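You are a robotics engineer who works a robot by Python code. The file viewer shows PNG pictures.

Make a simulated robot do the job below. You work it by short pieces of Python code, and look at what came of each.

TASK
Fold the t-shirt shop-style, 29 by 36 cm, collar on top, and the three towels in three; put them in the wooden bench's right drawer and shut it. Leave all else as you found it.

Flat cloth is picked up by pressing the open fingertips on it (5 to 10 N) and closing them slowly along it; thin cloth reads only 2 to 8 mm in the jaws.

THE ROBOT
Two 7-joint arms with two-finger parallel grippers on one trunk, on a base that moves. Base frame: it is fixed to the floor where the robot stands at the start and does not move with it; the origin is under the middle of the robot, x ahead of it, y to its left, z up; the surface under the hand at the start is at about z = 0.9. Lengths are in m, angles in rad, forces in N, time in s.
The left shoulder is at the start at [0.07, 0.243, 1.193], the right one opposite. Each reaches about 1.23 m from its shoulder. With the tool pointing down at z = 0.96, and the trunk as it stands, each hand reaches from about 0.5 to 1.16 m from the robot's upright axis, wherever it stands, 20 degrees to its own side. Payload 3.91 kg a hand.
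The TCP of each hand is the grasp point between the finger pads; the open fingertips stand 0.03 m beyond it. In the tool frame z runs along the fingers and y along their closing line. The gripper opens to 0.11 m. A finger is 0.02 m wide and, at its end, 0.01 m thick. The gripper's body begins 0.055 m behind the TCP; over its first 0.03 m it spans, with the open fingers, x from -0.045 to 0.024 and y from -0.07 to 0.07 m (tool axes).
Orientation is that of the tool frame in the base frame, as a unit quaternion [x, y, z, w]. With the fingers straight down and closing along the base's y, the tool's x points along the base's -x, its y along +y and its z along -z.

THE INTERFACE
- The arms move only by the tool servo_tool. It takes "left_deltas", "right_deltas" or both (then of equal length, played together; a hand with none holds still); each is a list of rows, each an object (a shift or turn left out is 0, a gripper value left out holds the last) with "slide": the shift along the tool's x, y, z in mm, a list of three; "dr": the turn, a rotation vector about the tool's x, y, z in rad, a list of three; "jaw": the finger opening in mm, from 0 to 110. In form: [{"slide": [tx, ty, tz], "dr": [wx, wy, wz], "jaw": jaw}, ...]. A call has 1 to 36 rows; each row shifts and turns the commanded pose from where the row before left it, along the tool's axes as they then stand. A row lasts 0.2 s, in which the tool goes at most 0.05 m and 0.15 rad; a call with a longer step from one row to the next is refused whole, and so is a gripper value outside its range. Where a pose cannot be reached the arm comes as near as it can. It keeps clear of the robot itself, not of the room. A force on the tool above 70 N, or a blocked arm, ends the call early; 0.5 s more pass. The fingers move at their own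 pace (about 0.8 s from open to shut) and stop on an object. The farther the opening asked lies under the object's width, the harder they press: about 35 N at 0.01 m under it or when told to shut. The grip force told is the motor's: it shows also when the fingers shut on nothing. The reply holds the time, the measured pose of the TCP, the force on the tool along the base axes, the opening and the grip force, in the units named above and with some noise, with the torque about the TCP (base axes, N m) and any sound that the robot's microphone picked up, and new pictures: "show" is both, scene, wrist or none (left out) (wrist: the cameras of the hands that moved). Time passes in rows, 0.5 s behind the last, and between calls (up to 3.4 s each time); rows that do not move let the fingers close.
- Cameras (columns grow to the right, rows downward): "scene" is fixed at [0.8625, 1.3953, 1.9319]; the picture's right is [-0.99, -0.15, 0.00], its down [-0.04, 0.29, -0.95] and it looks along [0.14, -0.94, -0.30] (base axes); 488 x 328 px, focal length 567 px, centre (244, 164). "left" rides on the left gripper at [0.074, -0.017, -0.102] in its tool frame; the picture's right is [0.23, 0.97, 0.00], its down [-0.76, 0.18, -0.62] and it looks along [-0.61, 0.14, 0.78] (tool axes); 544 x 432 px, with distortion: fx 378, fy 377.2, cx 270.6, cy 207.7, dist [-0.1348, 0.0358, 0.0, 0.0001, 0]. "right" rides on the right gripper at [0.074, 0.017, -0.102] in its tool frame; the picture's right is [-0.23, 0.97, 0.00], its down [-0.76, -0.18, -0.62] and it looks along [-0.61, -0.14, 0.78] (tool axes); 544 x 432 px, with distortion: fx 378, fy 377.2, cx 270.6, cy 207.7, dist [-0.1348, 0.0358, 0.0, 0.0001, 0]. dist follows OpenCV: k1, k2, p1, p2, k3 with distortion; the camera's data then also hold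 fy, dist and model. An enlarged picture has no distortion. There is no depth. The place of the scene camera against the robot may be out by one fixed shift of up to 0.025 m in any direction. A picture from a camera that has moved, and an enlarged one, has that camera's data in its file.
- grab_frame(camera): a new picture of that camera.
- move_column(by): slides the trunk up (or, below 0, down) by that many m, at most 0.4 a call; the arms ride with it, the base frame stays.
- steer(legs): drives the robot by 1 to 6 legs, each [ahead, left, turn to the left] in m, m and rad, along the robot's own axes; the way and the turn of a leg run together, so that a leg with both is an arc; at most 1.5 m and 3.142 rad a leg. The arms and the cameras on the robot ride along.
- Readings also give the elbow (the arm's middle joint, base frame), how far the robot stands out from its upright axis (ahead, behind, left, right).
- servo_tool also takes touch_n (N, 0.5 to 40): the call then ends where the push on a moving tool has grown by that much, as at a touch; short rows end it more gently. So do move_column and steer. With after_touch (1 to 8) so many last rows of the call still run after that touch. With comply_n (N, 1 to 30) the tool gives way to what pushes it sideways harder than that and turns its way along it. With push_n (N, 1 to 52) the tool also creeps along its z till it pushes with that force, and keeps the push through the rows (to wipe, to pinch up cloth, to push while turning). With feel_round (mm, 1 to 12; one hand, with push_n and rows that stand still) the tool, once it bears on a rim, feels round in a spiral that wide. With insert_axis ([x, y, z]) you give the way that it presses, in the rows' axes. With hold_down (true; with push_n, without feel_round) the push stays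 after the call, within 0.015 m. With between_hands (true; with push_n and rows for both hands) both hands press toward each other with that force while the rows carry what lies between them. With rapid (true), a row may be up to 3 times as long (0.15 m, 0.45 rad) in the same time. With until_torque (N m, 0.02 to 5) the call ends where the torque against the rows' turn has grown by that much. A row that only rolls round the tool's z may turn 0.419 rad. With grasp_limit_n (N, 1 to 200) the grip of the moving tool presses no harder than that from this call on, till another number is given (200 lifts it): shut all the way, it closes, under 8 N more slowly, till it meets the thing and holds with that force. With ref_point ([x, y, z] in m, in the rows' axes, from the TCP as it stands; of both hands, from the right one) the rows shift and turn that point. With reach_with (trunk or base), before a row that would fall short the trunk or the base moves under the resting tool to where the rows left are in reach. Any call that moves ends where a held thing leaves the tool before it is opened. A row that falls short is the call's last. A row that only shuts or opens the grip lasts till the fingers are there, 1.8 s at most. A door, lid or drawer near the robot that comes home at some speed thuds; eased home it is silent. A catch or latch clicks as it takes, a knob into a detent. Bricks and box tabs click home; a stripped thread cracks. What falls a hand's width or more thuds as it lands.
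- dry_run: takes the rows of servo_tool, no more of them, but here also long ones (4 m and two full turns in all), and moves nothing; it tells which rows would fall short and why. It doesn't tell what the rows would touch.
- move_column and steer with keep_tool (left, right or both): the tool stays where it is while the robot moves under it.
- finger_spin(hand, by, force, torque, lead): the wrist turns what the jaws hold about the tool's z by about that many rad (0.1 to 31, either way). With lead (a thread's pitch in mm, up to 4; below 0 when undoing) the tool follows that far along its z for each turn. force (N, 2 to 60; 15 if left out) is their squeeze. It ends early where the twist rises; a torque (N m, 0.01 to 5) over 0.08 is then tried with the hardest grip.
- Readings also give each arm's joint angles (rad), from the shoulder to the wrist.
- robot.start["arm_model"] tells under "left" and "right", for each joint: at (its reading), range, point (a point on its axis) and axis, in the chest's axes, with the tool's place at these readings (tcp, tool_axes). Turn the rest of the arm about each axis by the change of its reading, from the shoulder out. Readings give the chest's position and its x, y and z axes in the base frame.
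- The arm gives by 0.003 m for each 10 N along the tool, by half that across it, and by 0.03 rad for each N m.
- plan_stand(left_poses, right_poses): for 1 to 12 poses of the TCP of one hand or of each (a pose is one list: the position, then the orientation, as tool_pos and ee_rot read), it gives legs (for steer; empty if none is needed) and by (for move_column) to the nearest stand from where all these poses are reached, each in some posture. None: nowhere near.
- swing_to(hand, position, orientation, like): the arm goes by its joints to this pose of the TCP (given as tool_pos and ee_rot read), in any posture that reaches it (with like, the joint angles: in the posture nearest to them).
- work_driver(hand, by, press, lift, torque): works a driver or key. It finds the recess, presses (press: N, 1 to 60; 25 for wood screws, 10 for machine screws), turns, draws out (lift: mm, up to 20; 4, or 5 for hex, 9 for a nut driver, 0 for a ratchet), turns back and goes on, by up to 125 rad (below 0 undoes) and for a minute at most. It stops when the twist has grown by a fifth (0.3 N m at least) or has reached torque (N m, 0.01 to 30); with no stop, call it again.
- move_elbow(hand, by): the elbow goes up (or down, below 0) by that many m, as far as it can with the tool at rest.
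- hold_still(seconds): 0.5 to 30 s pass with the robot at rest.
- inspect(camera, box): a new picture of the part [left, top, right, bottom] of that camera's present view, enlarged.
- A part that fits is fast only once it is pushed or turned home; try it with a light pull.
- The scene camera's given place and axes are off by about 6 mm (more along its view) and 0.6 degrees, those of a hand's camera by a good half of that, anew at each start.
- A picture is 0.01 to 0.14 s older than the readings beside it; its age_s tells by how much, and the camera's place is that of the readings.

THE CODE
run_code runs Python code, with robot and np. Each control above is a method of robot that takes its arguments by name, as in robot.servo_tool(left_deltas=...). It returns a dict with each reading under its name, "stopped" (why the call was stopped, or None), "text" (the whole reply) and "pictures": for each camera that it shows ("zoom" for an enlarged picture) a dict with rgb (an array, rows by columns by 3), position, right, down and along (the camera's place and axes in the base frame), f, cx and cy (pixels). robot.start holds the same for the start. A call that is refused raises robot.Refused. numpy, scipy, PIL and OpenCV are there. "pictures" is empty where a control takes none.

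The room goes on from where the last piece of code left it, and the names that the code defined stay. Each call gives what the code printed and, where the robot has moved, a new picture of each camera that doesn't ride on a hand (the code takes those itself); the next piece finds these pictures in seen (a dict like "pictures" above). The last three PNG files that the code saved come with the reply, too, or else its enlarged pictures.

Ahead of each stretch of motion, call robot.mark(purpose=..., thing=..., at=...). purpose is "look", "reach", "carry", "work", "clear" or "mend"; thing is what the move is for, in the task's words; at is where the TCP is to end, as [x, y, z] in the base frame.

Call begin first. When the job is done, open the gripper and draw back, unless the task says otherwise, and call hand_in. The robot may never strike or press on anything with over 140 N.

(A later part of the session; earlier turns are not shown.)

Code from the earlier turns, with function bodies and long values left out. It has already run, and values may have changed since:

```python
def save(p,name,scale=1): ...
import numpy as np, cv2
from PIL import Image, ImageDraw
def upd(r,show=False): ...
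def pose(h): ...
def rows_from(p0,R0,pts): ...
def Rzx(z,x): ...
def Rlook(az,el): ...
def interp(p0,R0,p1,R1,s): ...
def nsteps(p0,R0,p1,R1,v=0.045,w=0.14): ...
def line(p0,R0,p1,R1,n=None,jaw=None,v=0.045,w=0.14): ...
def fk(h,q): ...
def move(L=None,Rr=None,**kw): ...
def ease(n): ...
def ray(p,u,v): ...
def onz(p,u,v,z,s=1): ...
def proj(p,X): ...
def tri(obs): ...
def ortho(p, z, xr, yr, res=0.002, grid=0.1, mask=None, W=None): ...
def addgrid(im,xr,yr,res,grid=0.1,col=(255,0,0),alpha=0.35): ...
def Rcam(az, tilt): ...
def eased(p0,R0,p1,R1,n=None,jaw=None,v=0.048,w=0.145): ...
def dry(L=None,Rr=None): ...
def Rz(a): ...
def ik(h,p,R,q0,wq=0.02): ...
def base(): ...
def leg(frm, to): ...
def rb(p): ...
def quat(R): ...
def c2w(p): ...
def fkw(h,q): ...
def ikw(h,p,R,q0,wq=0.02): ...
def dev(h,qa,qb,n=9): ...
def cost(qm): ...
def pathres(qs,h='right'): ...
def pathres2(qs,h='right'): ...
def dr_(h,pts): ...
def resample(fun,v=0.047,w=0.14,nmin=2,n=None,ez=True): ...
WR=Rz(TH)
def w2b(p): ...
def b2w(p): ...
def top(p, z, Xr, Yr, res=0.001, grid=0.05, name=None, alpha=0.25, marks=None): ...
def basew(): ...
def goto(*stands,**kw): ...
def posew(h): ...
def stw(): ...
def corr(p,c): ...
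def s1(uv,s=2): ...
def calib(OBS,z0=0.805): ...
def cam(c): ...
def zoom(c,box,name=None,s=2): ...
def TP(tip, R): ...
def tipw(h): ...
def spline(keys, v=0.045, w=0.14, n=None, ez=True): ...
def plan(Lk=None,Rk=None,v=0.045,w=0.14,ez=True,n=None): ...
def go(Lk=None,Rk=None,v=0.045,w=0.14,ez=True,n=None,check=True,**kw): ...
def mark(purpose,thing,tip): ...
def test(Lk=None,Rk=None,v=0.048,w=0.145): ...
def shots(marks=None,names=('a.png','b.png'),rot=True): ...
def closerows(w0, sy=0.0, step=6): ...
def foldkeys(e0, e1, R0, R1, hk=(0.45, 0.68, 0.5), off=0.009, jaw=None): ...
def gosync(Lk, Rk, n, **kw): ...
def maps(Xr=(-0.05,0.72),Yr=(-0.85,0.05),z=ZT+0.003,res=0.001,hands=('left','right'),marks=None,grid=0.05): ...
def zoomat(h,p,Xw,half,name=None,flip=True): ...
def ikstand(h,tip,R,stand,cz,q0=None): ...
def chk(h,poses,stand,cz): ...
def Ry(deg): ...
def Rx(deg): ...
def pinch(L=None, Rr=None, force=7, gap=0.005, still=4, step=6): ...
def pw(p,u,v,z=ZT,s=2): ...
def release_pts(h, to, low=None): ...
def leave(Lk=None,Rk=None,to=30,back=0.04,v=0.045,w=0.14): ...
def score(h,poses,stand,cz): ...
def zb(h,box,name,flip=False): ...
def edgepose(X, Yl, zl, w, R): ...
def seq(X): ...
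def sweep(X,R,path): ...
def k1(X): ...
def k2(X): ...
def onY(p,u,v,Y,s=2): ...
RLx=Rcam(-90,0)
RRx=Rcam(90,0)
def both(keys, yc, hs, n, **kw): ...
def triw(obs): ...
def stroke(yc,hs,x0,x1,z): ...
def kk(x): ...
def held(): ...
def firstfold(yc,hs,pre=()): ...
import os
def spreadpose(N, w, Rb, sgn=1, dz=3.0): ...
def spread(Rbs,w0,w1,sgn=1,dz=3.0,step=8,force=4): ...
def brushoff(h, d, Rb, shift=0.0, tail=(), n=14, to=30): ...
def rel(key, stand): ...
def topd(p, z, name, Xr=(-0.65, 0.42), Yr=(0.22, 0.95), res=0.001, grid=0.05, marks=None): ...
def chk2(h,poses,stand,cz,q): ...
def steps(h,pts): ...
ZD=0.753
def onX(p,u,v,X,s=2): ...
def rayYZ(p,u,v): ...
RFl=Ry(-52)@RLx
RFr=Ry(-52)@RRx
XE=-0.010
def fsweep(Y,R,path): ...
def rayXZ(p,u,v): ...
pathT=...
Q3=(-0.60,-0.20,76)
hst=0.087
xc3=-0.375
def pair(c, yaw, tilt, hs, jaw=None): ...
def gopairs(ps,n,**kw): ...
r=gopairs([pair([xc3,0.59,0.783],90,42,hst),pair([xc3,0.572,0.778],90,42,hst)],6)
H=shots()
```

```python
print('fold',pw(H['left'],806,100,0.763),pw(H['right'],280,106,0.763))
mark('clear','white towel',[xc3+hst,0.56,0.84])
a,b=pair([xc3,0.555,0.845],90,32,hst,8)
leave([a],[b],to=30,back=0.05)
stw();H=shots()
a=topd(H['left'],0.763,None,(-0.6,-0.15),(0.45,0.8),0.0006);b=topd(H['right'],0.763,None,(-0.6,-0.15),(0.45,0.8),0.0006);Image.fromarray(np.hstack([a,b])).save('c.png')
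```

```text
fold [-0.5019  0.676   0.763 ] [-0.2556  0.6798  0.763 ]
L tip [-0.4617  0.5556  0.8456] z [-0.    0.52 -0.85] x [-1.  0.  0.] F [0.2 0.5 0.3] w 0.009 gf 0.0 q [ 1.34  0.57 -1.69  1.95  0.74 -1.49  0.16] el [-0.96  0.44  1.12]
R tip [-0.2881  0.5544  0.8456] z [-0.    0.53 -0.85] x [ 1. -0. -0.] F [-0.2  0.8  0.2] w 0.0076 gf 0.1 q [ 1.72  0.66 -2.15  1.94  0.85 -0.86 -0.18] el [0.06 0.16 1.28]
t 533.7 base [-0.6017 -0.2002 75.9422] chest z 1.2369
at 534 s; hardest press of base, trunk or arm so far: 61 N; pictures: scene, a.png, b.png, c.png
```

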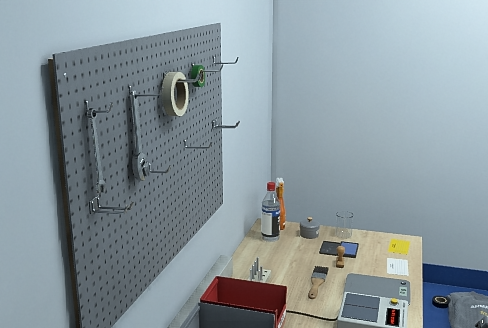

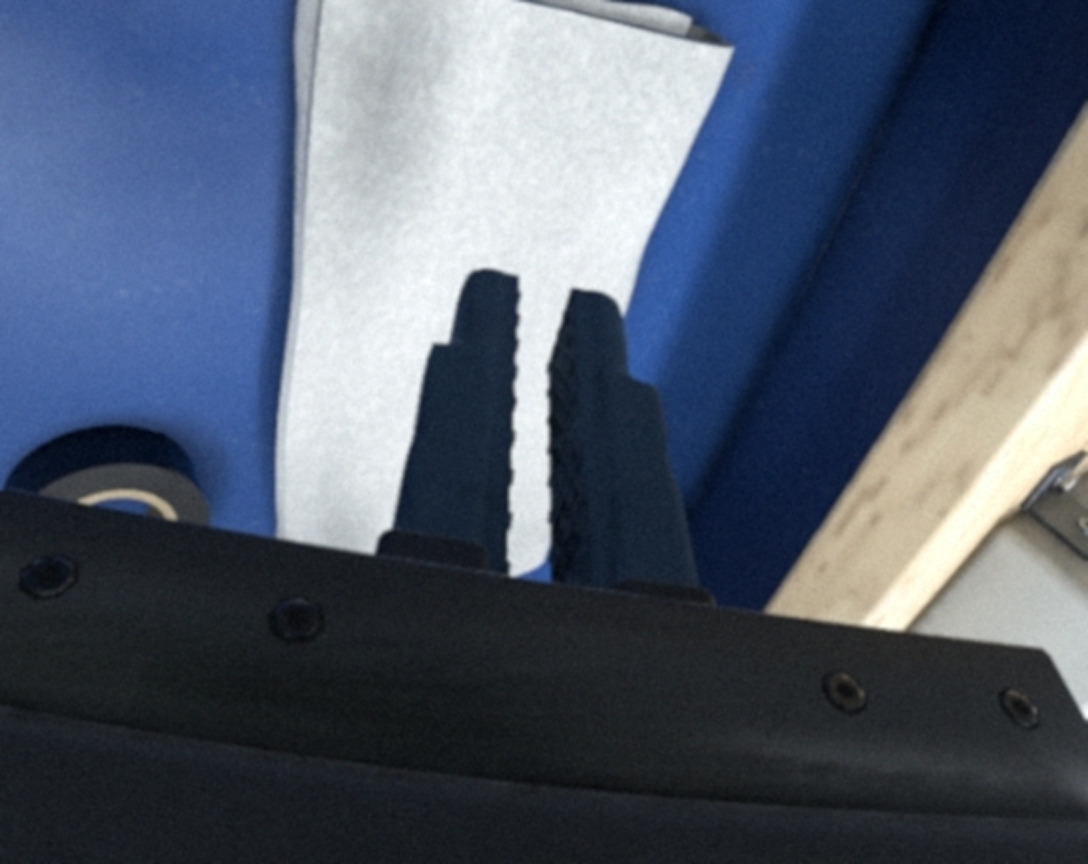

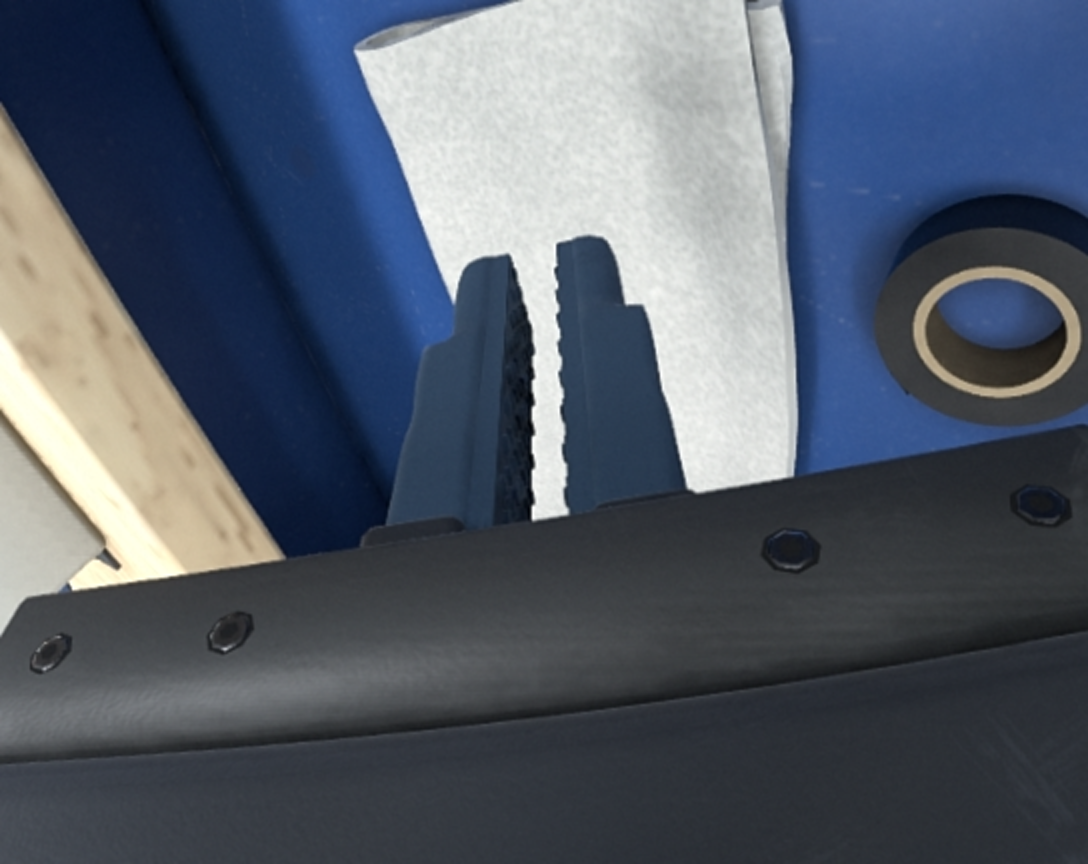

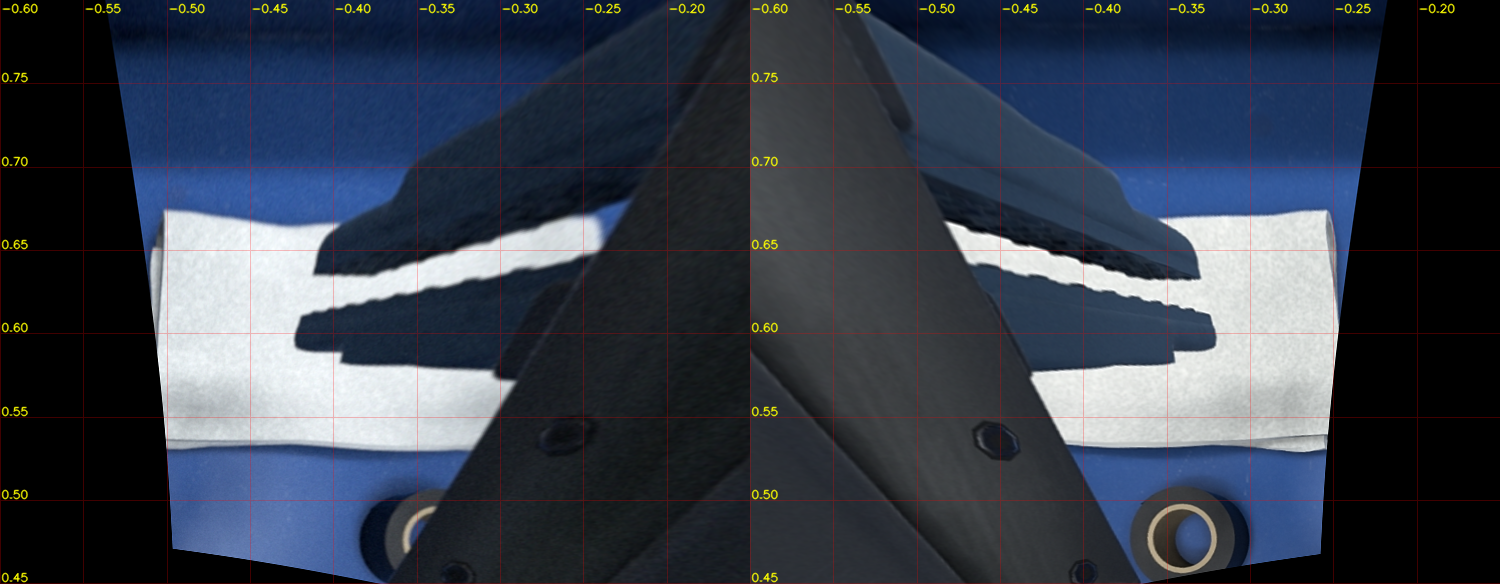

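```python
mark('work','white towel',[xc3+hst,0.64,0.768])
gopairs([pair([xc3,0.582,0.80],90,30,hst,8),pair([xc3,0.594,0.771],90,30,hst,8)],6)
upd(robot.servo_tool(left_deltas=[{}]*2,right_deltas=[{}]*2,push_n=3));stw()
pl0,Rl=tipw('left');pr0,Rr_=tipw('right')
go([(pl0+[0,0.022,0],Rl)],[(pr0+[0,0.022,0],Rr_)],n=4);stw();H=shots()
a=topd(H['left'],0.763,None,(-0.6,-0.15),(0.45,0.8),0.0006);b=topd(H['right'],0.763,None,(-0.6,-0.15),(0.45,0.8),0.0006);Image.fromarray(np.hstack([a,b])).save('c.png')
```

```text
L tip [-0.4627  0.5945  0.769 ] z [-0.    0.5  -0.87] x [-1.  0.  0.] F [0.2 0.3 0.2] w 0.009 gf 0.1 q [ 1.28  0.55 -1.72  1.8   0.7  -1.36  0.11] el [-0.95  0.43  1.09]
R tip [-0.2876  0.595   0.7694] z [ 0.    0.5  -0.86] x [ 1. -0.  0.] F [0.  0.5 0.2] w 0.0076 gf 0.1 q [ 1.62  0.58 -2.17  1.76  0.86 -0.78 -0.21] el [0.03 0.2  1.24]
t 536.2 base [-0.6017 -0.2002 75.9422] chest z 1.2367
L tip [-0.4621  0.6167  0.7691] z [-0.    0.5  -0.87] x [-1.  0.  0.] F [-0.8 -0.   0.6] w 0.009 gf 0.1 q [ 1.28  0.54 -1.71  1.76  0.71 -1.34  0.08] el [-0.95  0.43  1.09]
R tip [-0.2881  0.617   0.7686] z [ 0.    0.5  -0.87] x [ 1. -0.  0.] F [0.  0.  0.6] w 0.0076 gf 0.0 q [ 1.62  0.55 -2.17  1.7   0.9  -0.76 -0.25] el [0.02 0.21 1.24]
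t 537.2 base [-0.6017 -0.2003 75.9422] chest z 1.2367
at 537 s; hardest press of base, trunk or arm so far: 61 N; pictures: scene, a.png, b.png, c.png
```

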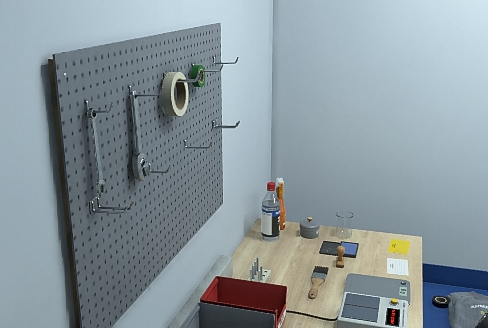

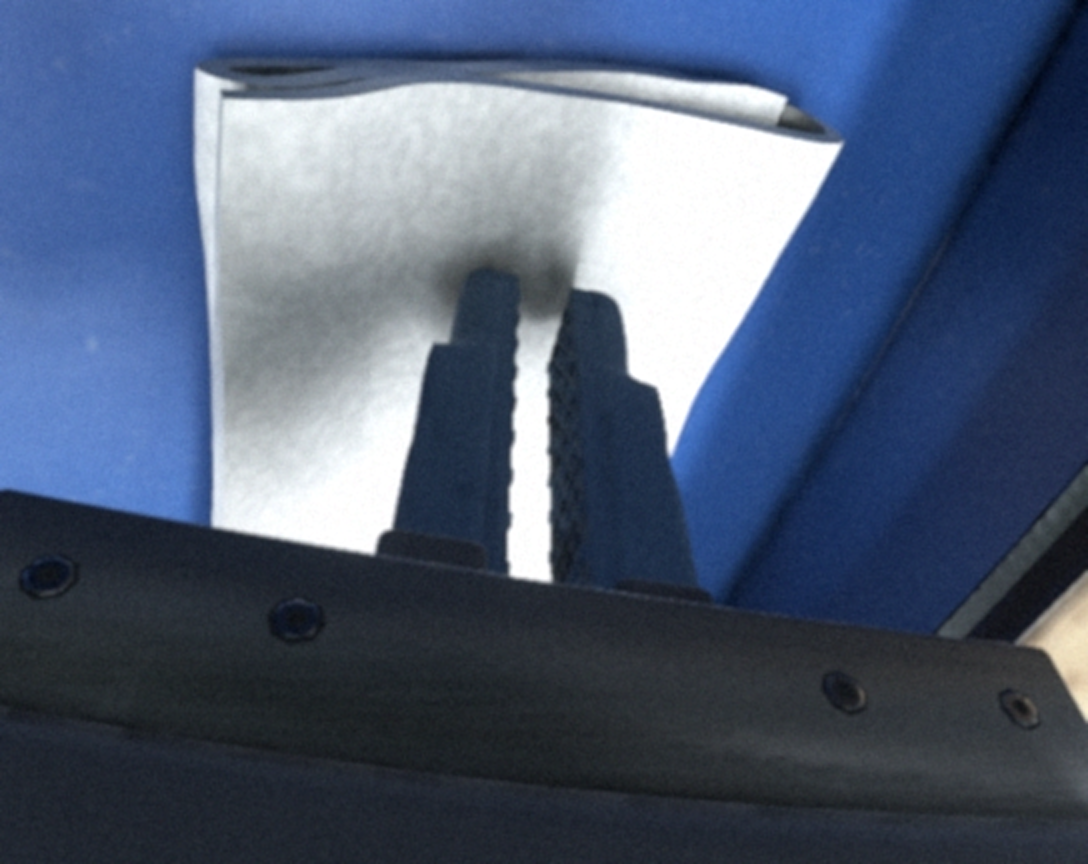

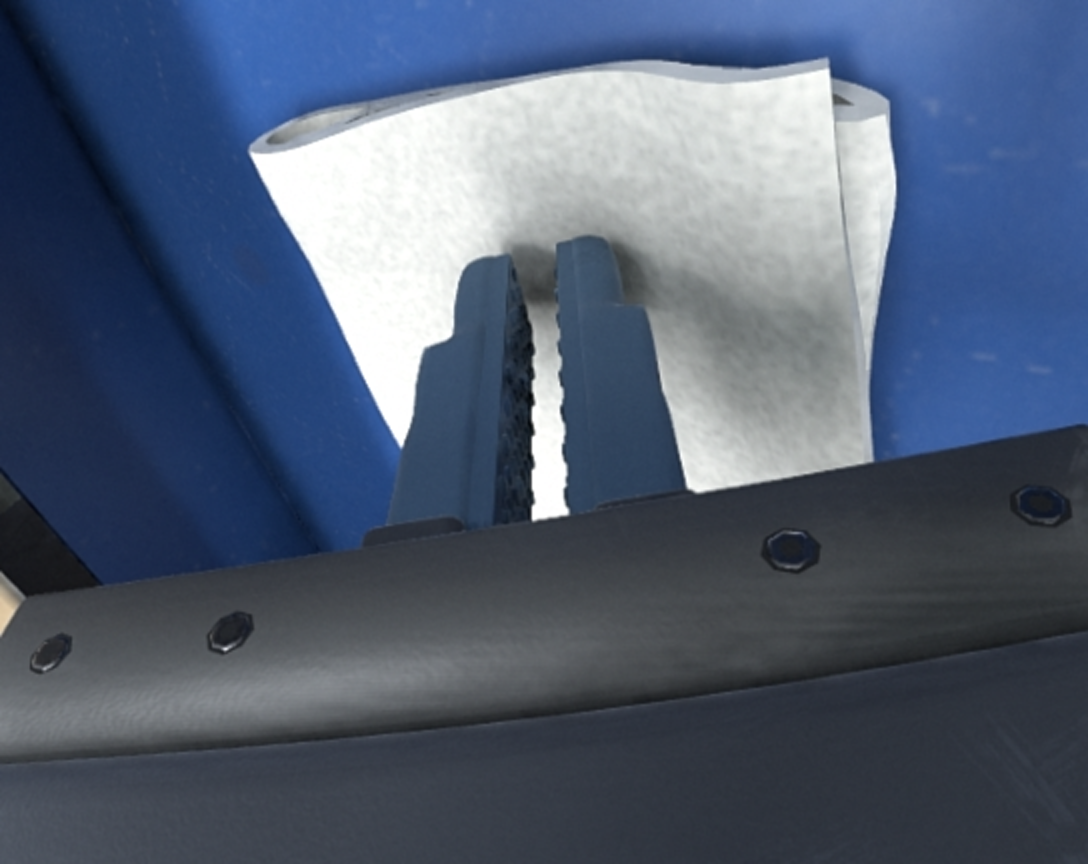

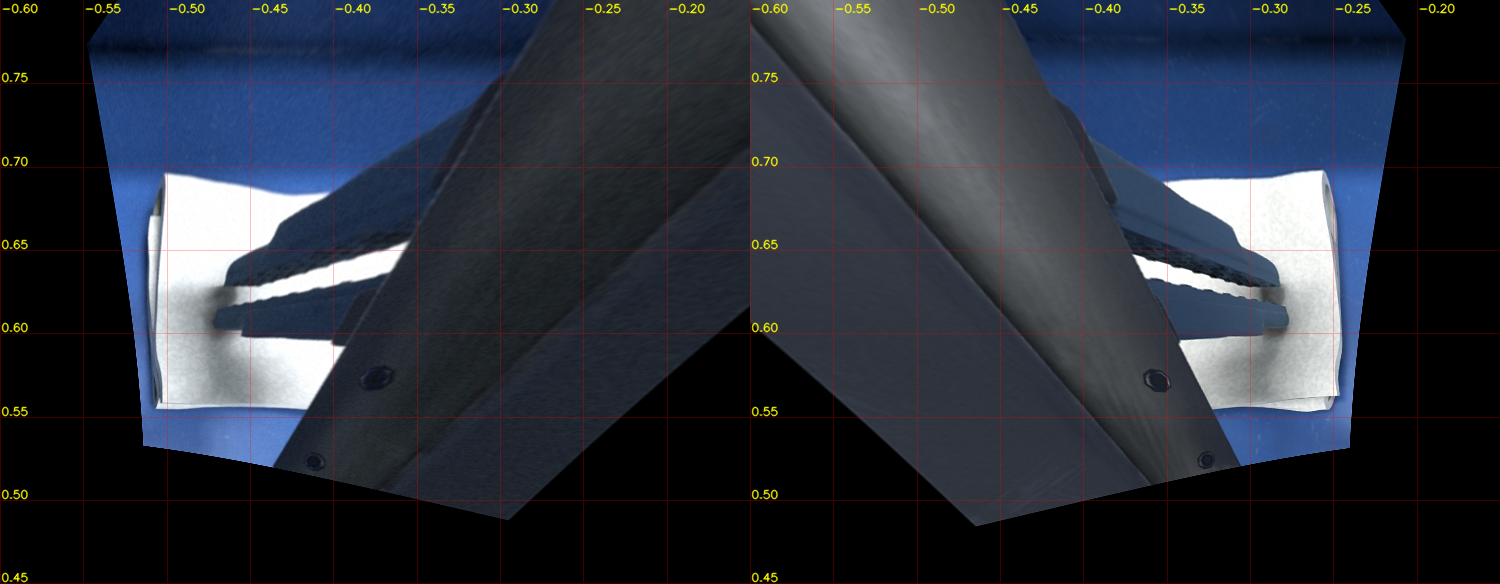

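```python
pl0,Rl=tipw('left');pr0,Rr_=tipw('right')
go([(pl0+[0,0.024,-0.0005],Rl)],[(pr0+[0,0.024,-0.0005],Rr_)],n=4)
PG=(-0.76,-0.62,-11)
kL=rel(([-0.08,-0.70,0.935],Ry(-45)@RLx,82),PG);kR=rel(([-0.08,-0.873,0.935],Ry(-45)@RRx,82),PG)
mark('reach','green towel',[-0.01,-0.70,0.805])
pl0,Rl=tipw('left');pr0,Rr_=tipw('right')
gosync([(pl0+[0,-0.004,0.025],Rl,8),(pl0+[0,-0.05,0.09],Rl,82),kL],[(pr0+[0,-0.004,0.025],Rr_,8),(pr0+[0,-0.05,0.09],Rr_,82),kR],11)
stw();HW=shots()
a=topd(HW['left'],0.763,None,(-0.62,-0.1),(0.35,0.8),0.0007);b=topd(HW['right'],0.763,None,(-0.62,-0.1),(0.35,0.8),0.0007);Image.fromarray(np.hstack([a,b])).save('c.png')
r=goto(PG);print(r['stopped']);stw()
M=maps(Xr=(-0.15,0.25),Yr=(-1.0,-0.55),z=0.808,res=0.0006,grid=0.05)
Image.fromarray(np.hstack([np.array(Image.open('a.png')),np.array(Image.open('b.png'))])).save('b.png');H=M;os.remove('a.png')
```

```text
L tip [-0.4853  0.4745  0.9347] z [ 0.04  0.71 -0.71] x [-1.    0.05 -0.  ] F [-0.2  0.6  0.1] w 0.0821 gf 0.1 q [ 1.41  0.61 -1.72  2.24  0.55 -1.7   0.28] el [-0.98  0.44  1.16]
R tip [-0.3126  0.4655  0.9345] z [ 0.03  0.7  -0.71] x [ 1.   -0.05 -0.  ] F [0.  0.6 0.5] w 0.0814 gf 0.1 q [ 1.75  0.78 -2.1   2.26  0.54 -1.1   0.09] el [0.1  0.11 1.29]
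t 541.2 base [-0.6016 -0.2002 75.9422] chest z 1.2372
None
L tip [-0.075  -0.6934  0.9343] z [ 0.71  0.   -0.71] x [-0.01  1.   -0.  ] F [0.4 0.3 0. ] w 0.0821 gf 0.1 q [ 1.41  0.61 -1.72  2.24  0.55 -1.69  0.28] el [-0.14 -0.21  1.16]
R tip [-0.0743 -0.8666  0.9344] z [ 0.7   0.01 -0.71] x [ 0.01 -1.   -0.  ] F [0.6 0.3 0.5] w 0.0814 gf 0.1 q [ 1.75  0.78 -2.1   2.26  0.54 -1.09  0.09] el [-0.4  -1.3   1.29]
t 545.4 base [ -0.7564  -0.6175 -10.7463] chest z 1.2372
at 545 s; hardest press of base, trunk or arm so far: 61 N; pictures: scene, c.png, b.png
```

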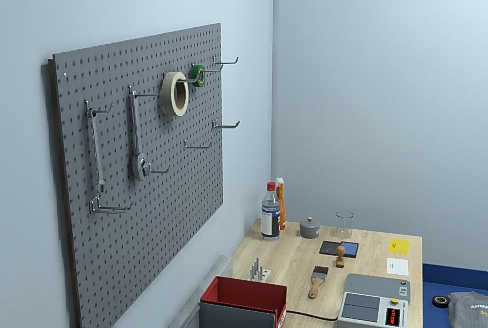

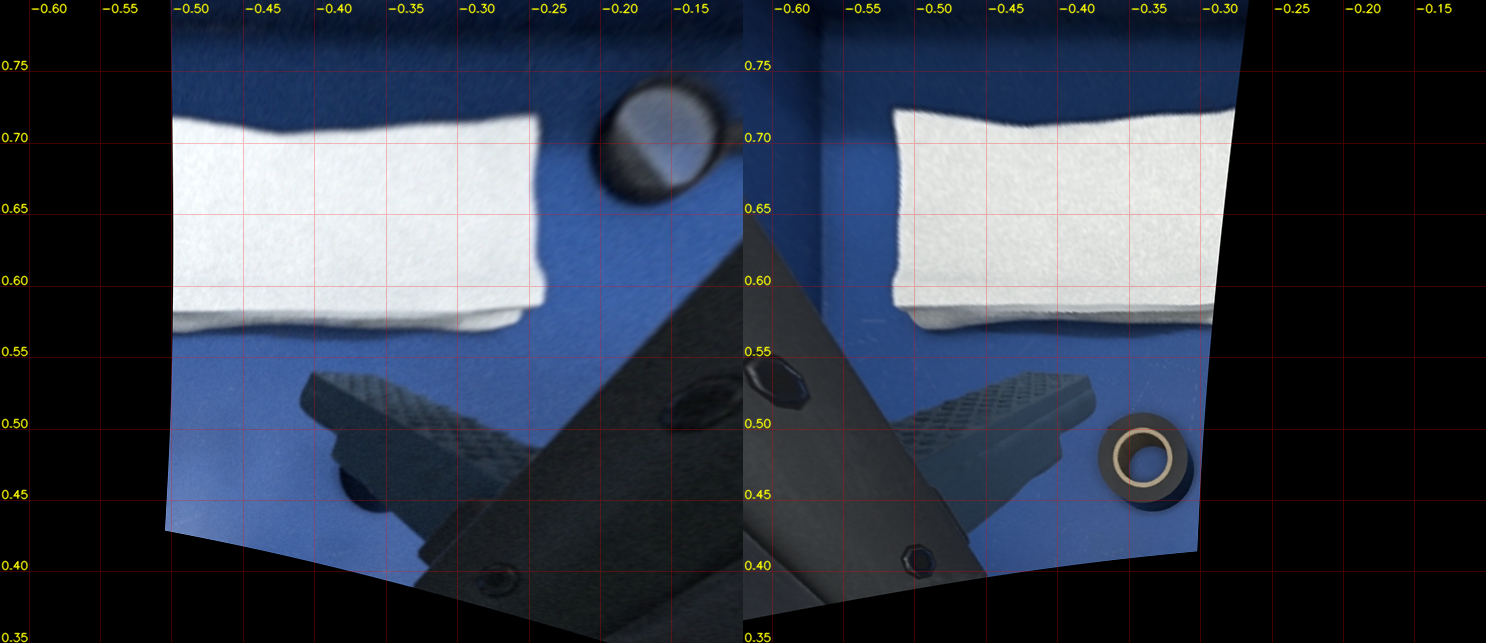

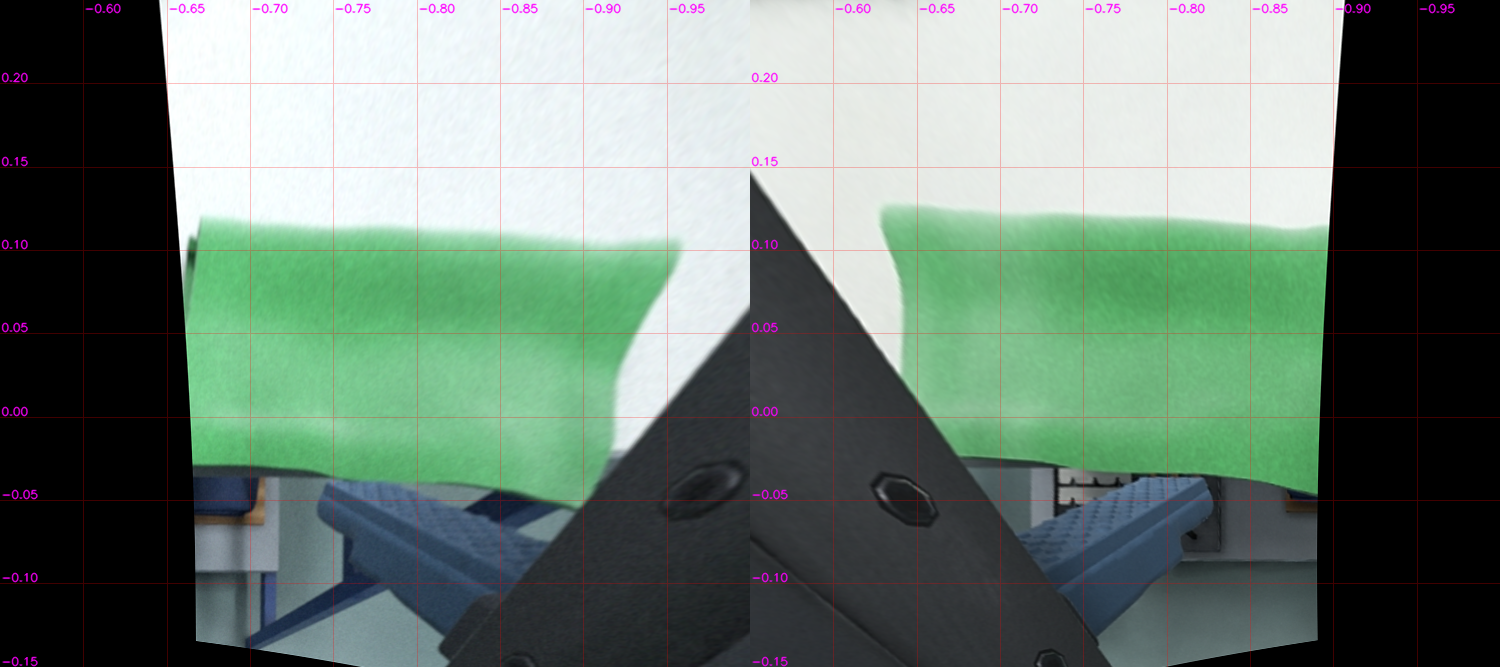

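```python
YL,YR=-0.698,-0.872
pL=edgepose(XE-0.066,YL,0.762,84,RFl);pR=edgepose(XE-0.066,YR,0.762,84,RFr)
gosync([(pL+[-0.014,0,0.06],RFl,84),(pL,RFl,84)],[(pR+[-0.014,0,0.06],RFr,84),(pR,RFr,84)],8)
stw();H=shots()
```

```text
L tip [-0.0522 -0.6985  0.7953] z [ 0.79  0.   -0.62] x [-0.  1.  0.] F [0.6 0.3 0.1] w 0.085 gf 0.1 q [ 1.27  0.56 -1.88  2.08  0.22 -1.6   0.36] el [-0.15 -0.23  1.08]
R tip [-0.0507 -0.8721  0.7956] z [ 0.79  0.   -0.62] x [ 0. -1.  0.] F [0.9 0.1 0.3] w 0.0846 gf 0.1 q [ 1.49  0.73 -2.14  2.1   0.12 -1.08  0.26] el [-0.38 -1.28  1.18]
t 548.1 base [ -0.7562  -0.6172 -10.7463] chest z 1.2365
at 548 s; hardest press of base, trunk or arm so far: 61 N; pictures: scene, a.png, b.png
```

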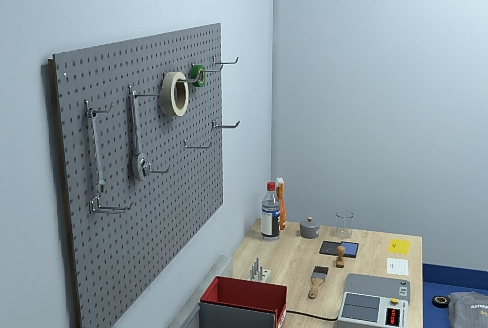

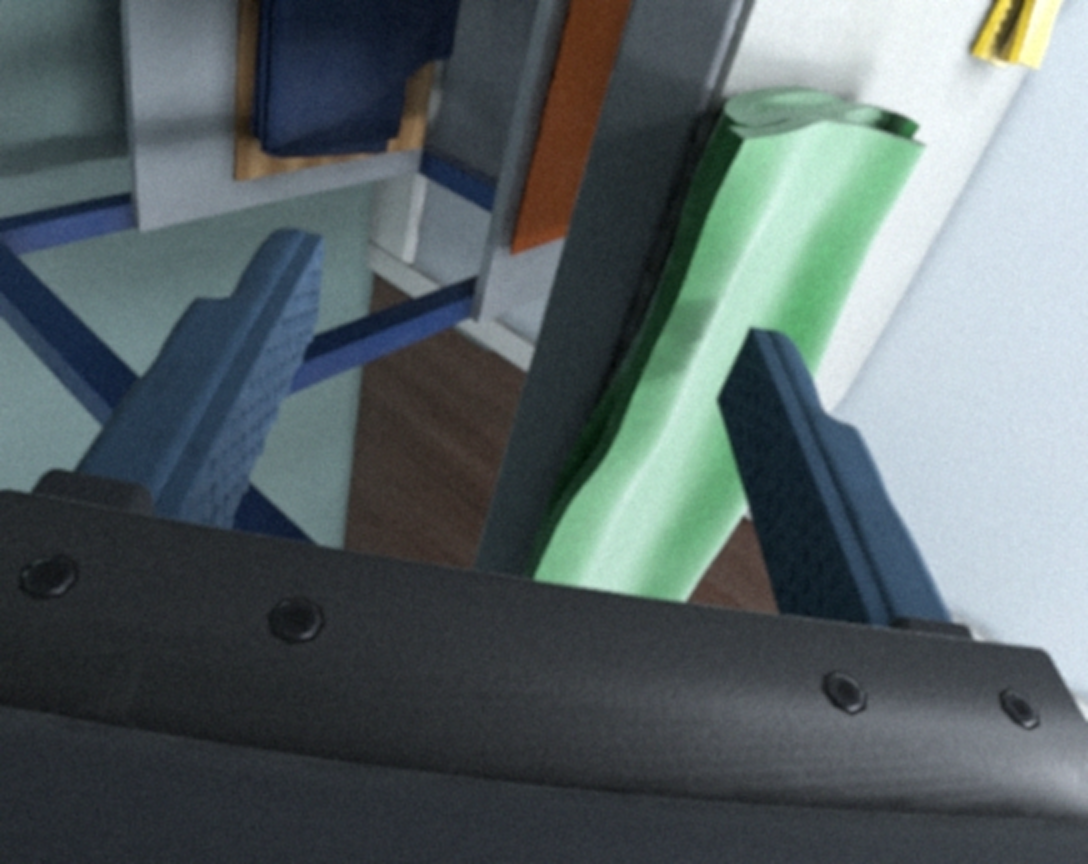

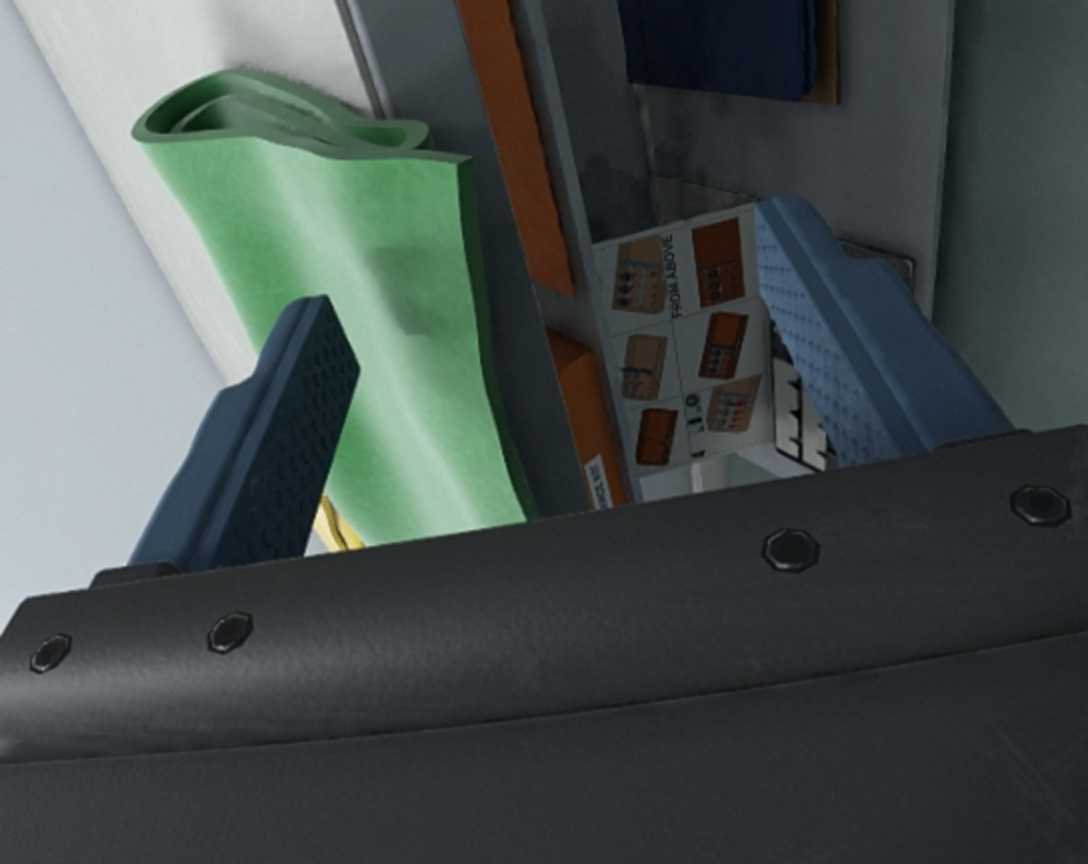

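```python
for Y in(-0.656,-0.66,-0.664): print('L',Y,[onY(H['left'],u,v,Y).round(4) for u,v in[(725,108),(745,138),(780,88)]])
for Y in(-0.903,-0.907,-0.911): print('R',Y,[onY(H['right'],u,v,Y).round(4) for u,v in[(428,135),(465,158),(378,118)]])
for u,v in[(722,112),(665,255),(590,425),(548,520)]: print('L sil',rayXZ(H['left'],u,v))
print('L edge',rayXZ(H['left'],735,50),rayXZ(H['left'],750,10))
z=zb('left',[320,20,480,147],'a.png')
```

```text
L -0.656 [array([-0.0176, -0.656 ,  0.8035]), array([-0.0326, -0.656 ,  0.815 ]), array([ 0.0257, -0.656 ,  0.7982])]
L -0.66 [array([ 0.0002, -0.66  ,  0.7964]), array([-0.0167, -0.66  ,  0.8093]), array([ 0.0486, -0.66  ,  0.7905])]
L -0.664 [array([ 0.0179, -0.664 ,  0.7894]), array([-0.0008, -0.664 ,  0.8037]), array([ 0.0716, -0.664 ,  0.7829])]
R -0.903 [array([-0.0239, -0.903 ,  0.7976]), array([-0.0454, -0.903 ,  0.8024]), array([ 0.0043, -0.903 ,  0.7948])]
R -0.907 [array([-0.0371, -0.907 ,  0.804 ]), array([-0.0566, -0.907 ,  0.8084]), array([-0.0116, -0.907 ,  0.8015])]
R -0.911 [array([-0.0503, -0.911 ,  0.8104]), array([-0.0677, -0.911 ,  0.8144]), array([-0.0274, -0.911 ,  0.8081])]
L sil z at edge: 0.8001 Y -0.659 slope -0.40
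L sil z at edge: 0.7989 Y -0.694 slope -0.41
L sil z at edge: 0.7952 Y -0.749 slope -0.43
L sil z at edge: 0.7925 Y -0.791 slope -0.45
L edge z at edge: 0.7982 Y -0.646 slope -0.41 z at edge: 0.7984 Y -0.638 slope -0.41
at 548 s; hardest press of base, trunk or arm so far: 61 N; pictures: a.png
```

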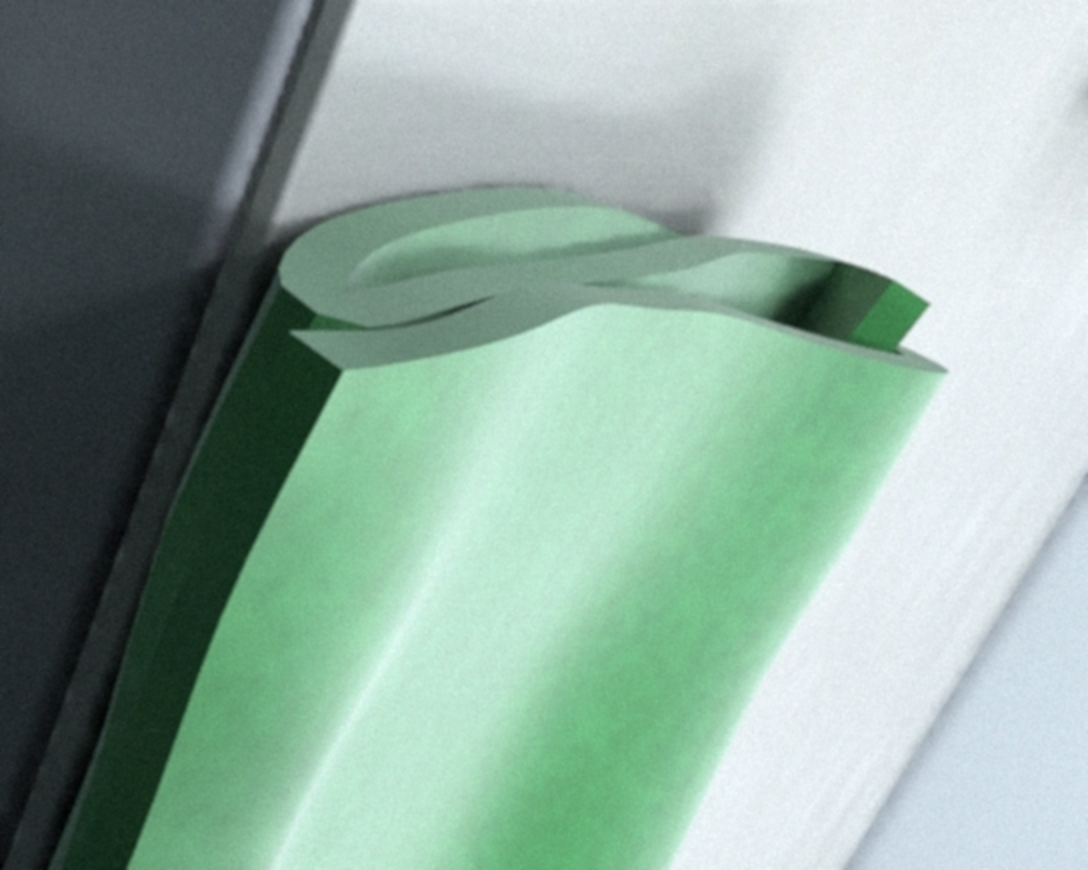

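```python
pathL=[(0.054,0.767,78,74),(0.036,0.773,68,64),(0.016,0.778,57,53),(0.0085,0.779,46,43),(0.005,0.780,38.5,37),(0.005,0.780,38,36),(0.0045,0.7875,29,26),(0.004,0.7955,19,16),(0.002,0.8025,12,10),(0.0005,0.805,10,0),(0.0005,0.8055,10,0),(0.0005,0.8055,10,0),(0.0005,0.8055,10,0)]
pathR=[(0.056,0.763,82,80),(0.038,0.765,79,77),(0.02,0.769,74,72),(0.009,0.776,66,63),(0.005,0.784,57,54),(0.004,0.792,47,44),(0.003,0.799,37,34),(0.002,0.803,27,24),(0.0005,0.8055,18,14),(0.0005,0.8055,11,0),(0.0005,0.8055,10,0),(0.0005,0.8055,10,0),(0.0005,0.8055,10,0)]
L=fsweep(YL,RFl,pathL);R_=fsweep(YR,RFr,pathR)
t=dry(L,R_)['text'];print(t)
if 'every row' in t:
    r=move(L,R_);print(r['stopped']);stw();H=shots()
```

```text
every row is in reach
None
L tip [-0.0064 -0.6982  0.8101] z [ 0.79 -0.   -0.61] x [-0.  1. -0.] F [1.1 0.4 2.3] w 0.0076 gf 22.3 q [ 1.3   0.57 -1.86  2.02  0.26 -1.52  0.32] el [-0.15 -0.22  1.1 ]
R tip [-0.007  -0.8723  0.8105] z [ 0.79 -0.   -0.61] x [ 0. -1.  0.] F [1.1 0.2 2.5] w 0.0086 gf 12.9 q [ 1.52  0.7  -2.11  2.03  0.18 -1.03  0.23] el [-0.37 -1.27  1.2 ]
t 550.8 base [ -0.7561  -0.6172 -10.7463] chest z 1.2369
at 551 s; hardest press of base, trunk or arm so far: 61 N; pictures: scene, a.png, b.png
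```

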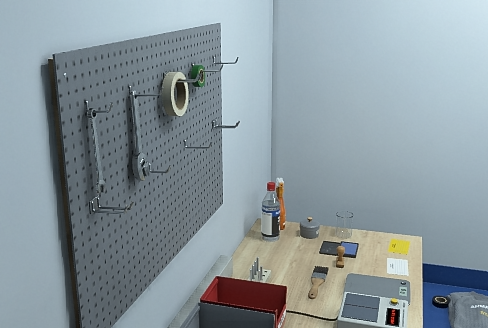

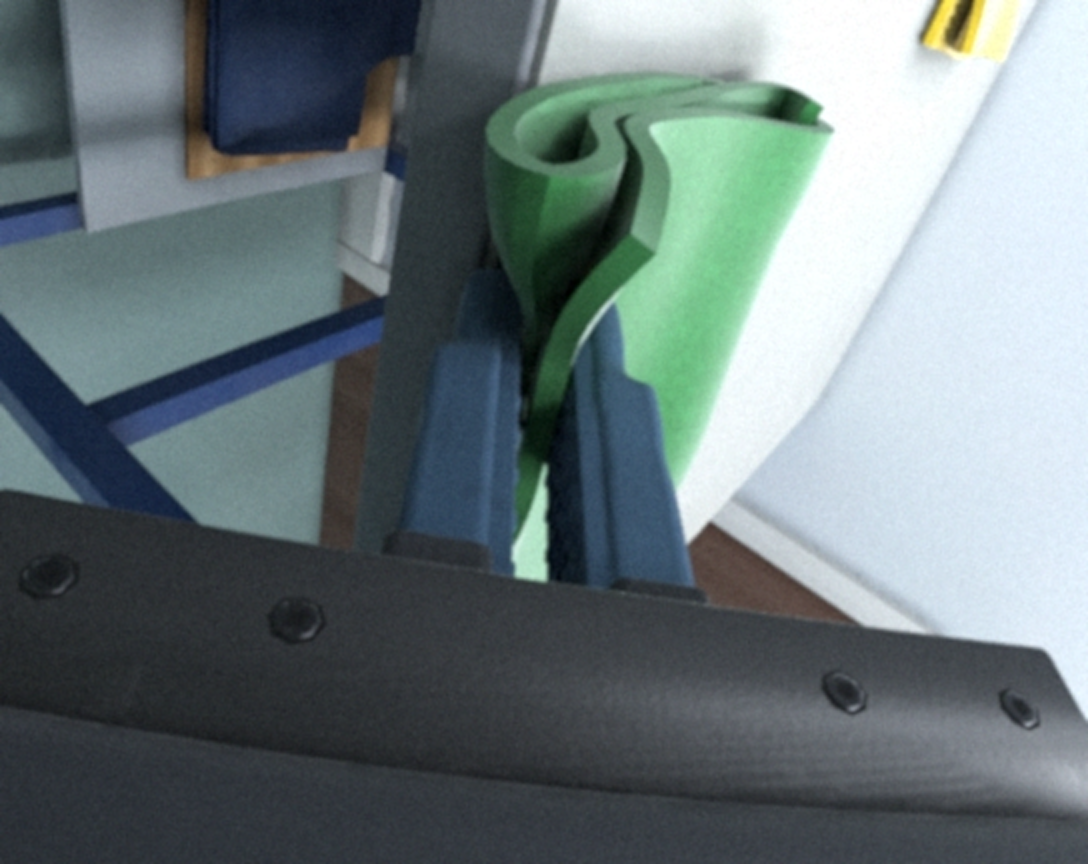

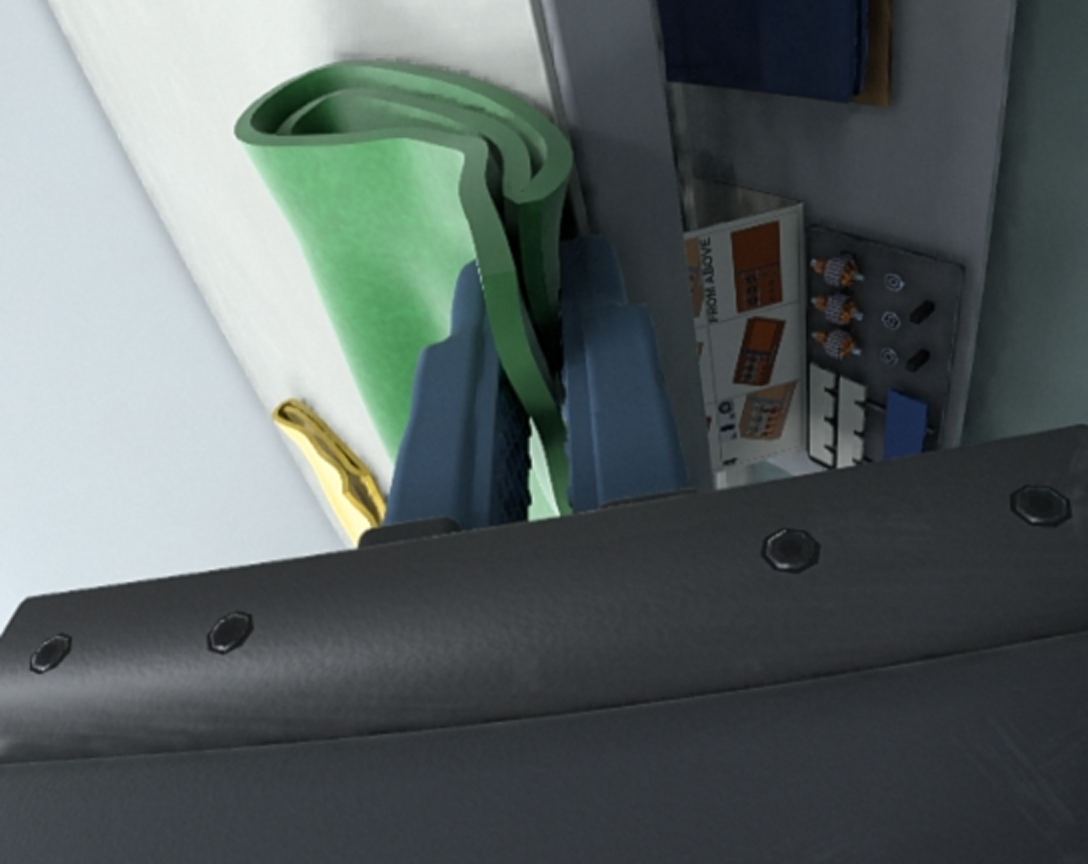

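```python
Q2=(-0.78,-0.22,48);yc2=0.435
lay=[pair([-0.20,yc2,0.99],0,45,hst),pair([-0.165,yc2,0.865],0,42,hst),pair([-0.258,yc2,0.785],0,32,hst)]
chk2('left',[p[0][:2] for p in lay],Q2,1.237,[1.3,0.9,-1.8,2,0.3,-1.0,-0.5]);chk2('right',[p[1][:2] for p in lay],Q2,1.237,[1.5,0.2,-2,2,0.5,-1.6,0.8])
up=(rel(lay[0][0],Q2),rel(lay[0][1],Q2));c_=(up[0][0]+up[1][0])/2;yw=basew()[2]-Q2[2];print(c_,yw)
ps=[pair([-0.01,-0.785,0.86],0,52,hst),pair([0.015,-0.78,0.94],yw*0.15,50,hst)]
for u in(0.4,0.7): ps.append(pair(np.array([0.015,-0.78,0.96])*(1-u)+c_*u,yw*u,50-5*u,hst))
ps.append(up)
gopairs(ps,16,dryonly=True)
```

```text
l [-0.2    0.522  0.99 ] q [ 1.38  0.69 -1.46  1.64  1.32 -0.78 -1.43] err 0.001 el [-0.87  0.52  1.16] margin j4 0.88
   l [-0.165  0.522  0.865] q [ 1.28  0.59 -1.52  1.48  1.27 -0.71 -1.47] err 0.000 el [-0.82  0.5   1.11] margin j2 0.99
   l [-0.258  0.522  0.785] q [ 1.24  0.68 -1.59  1.56  1.26 -0.79 -1.47] err 0.000 el [-0.87  0.51  1.1 ] margin j4 0.95
   r [-0.2    0.348  0.99 ] q [ 1.63  0.38 -1.82  1.8   0.97 -1.85  0.67] err 0.000 el [-0.09 -0.07  1.27] margin j6 0.16
   r [-0.165  0.348  0.865] q [ 1.51  0.4  -1.88  1.7   0.87 -1.69  0.67] err 0.000 el [-0.09 -0.08  1.2 ] margin j6 0.32
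   r [-0.258  0.348  0.785] q [ 1.39  0.33 -1.85  1.7   0.92 -1.63  0.75] err 0.000 el [-0.11 -0.05  1.14] margin j6 0.37
[ 0.1048 -0.7732  0.99  ] -58.74631905923869
16 every row is in reach
at 551 s; hardest press of base, trunk or arm so far: 61 N; pictures: scene
```

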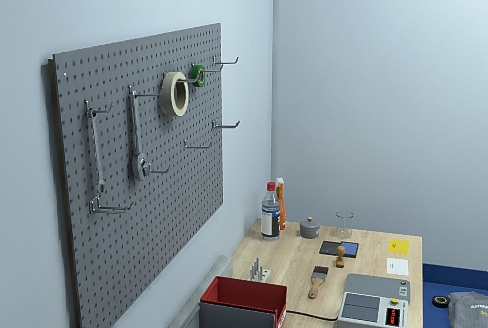

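```python
import inspect as _i
print(ps); print(Q2); print(pathT); print(pathL)
print(stw()); print(basew())
H=shots()
```

```text
[((array([-0.01 , -0.698,  0.86 ]), array([[-0.    ,  0.6157,  0.788 ],
       [ 1.    ,  0.    ,  0.    ],
       [-0.    ,  0.788 , -0.6157]]), None), (array([-0.01 , -0.872,  0.86 ]), array([[-0.    , -0.6157,  0.788 ],
       [-1.    ,  0.    ,  0.    ],
       [-0.    , -0.788 , -0.6157]]), None)), ((array([ 0.0283, -0.694 ,  0.94  ]), array([[ 0.1532,  0.6352,  0.757 ],
       [ 0.9882, -0.0985, -0.1174],
       [-0.    ,  0.766 , -0.6428]]), None), (array([ 0.0017, -0.866 ,  0.94  ]), array([[-0.1532, -0.6352,  0.757 ],
       [-0.9882,  0.0985, -0.1174],
       [-0.    , -0.766 , -0.6428]]), None)), ((array([ 0.0856, -0.6975,  0.972 ]), array([[ 0.3987,  0.6136,  0.6815],
       [ 0.9171, -0.2668, -0.2963],
       [-0.    ,  0.7431, -0.6691]]), None), (array([ 0.0162, -0.8571,  0.972 ]), array([[-0.3987, -0.6136,  0.6815],
       [-0.9171,  0.2668, -0.2963],
       [-0.    , -0.7431, -0.6691]]), None)), ((array([ 0.135 , -0.7097,  0.981 ]), array([[ 0.6577,  0.5185,  0.5464],
       [ 0.7533, -0.4527, -0.4771],
       [-0.    ,  0.7254, -0.6884]]), None), (array([ 0.0206, -0.8408,  0.981 ]), array([[-0.6577, -0.5185,  0.5464],
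       [-0.7533,  0.4527, -0.4771],
       [-0.    , -0.7254, -0.6884]]), None)), ((array([ 0.1791, -0.7281,  0.99  ]), array([[ 0.8549,  0.3669,  0.3669],
       [ 0.5188, -0.6045, -0.6045],
       [-0.    ,  0.7071, -0.7071]]), None), (array([ 0.0304, -0.8184,  0.99  ]), array([[-0.8549, -0.3669,  0.3669],
       [-0.5188,  0.6045, -0.6045],
       [-0.    , -0.7071, -0.7071]]), None))]
(-0.78, -0.22, 48)
[(0.052, 0.766, 80, 78), (0.035, 0.768, 76, 74), (0.017, 0.772, 71, 68), (0.0075, 0.779, 63, 60), (0.005, 0.788, 53, 50), (0.0035, 0.797, 42, 39), (0.002, 0.803, 32, 28), (0.0005, 0.8055, 22, 18), (0.0005, 0.8055, 14, 11), (0.0005, 0.8055, 10, 0), (0.0005, 0.8055, 10, 0), (0.0005, 0.8055, 10, 0)]
[(0.054, 0.767, 78, 74), (0.036, 0.773, 68, 64), (0.016, 0.778, 57, 53), (0.0085, 0.779, 46, 43), (0.005, 0.78, 38.5, 37), (0.005, 0.78, 38, 36), (0.0045, 0.7875, 29, 26), (0.004, 0.7955, 19, 16), (0.002, 0.8025, 12, 10), (0.0005, 0.805, 10, 0), (0.0005, 0.8055, 10, 0), (0.0005, 0.8055, 10, 0), (0.0005, 0.8055, 10, 0)]
L tip [-0.0064 -0.6982  0.8101] z [ 0.79 -0.   -0.61] x [-0.  1. -0.] F [1.1 0.4 2.3] w 0.0076 gf 22.3 q [ 1.3   0.57 -1.86  2.02  0.26 -1.52  0.32] el [-0.15 -0.22  1.1 ]
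R tip [-0.007  -0.8723  0.8105] z [ 0.79 -0.   -0.61] x [ 0. -1.  0.] F [1.1 0.2 2.5] w 0.0086 gf 12.9 q [ 1.52  0.7  -2.11  2.03  0.18 -1.03  0.23] el [-0.37 -1.27  1.2 ]
t 550.8 base [ -0.7561  -0.6172 -10.7463] chest z 1.2369
None
[ -0.7561  -0.6172 -10.7463]
at 551 s; hardest press of base, trunk or arm so far: 61 N; pictures: a.png, b.png
```

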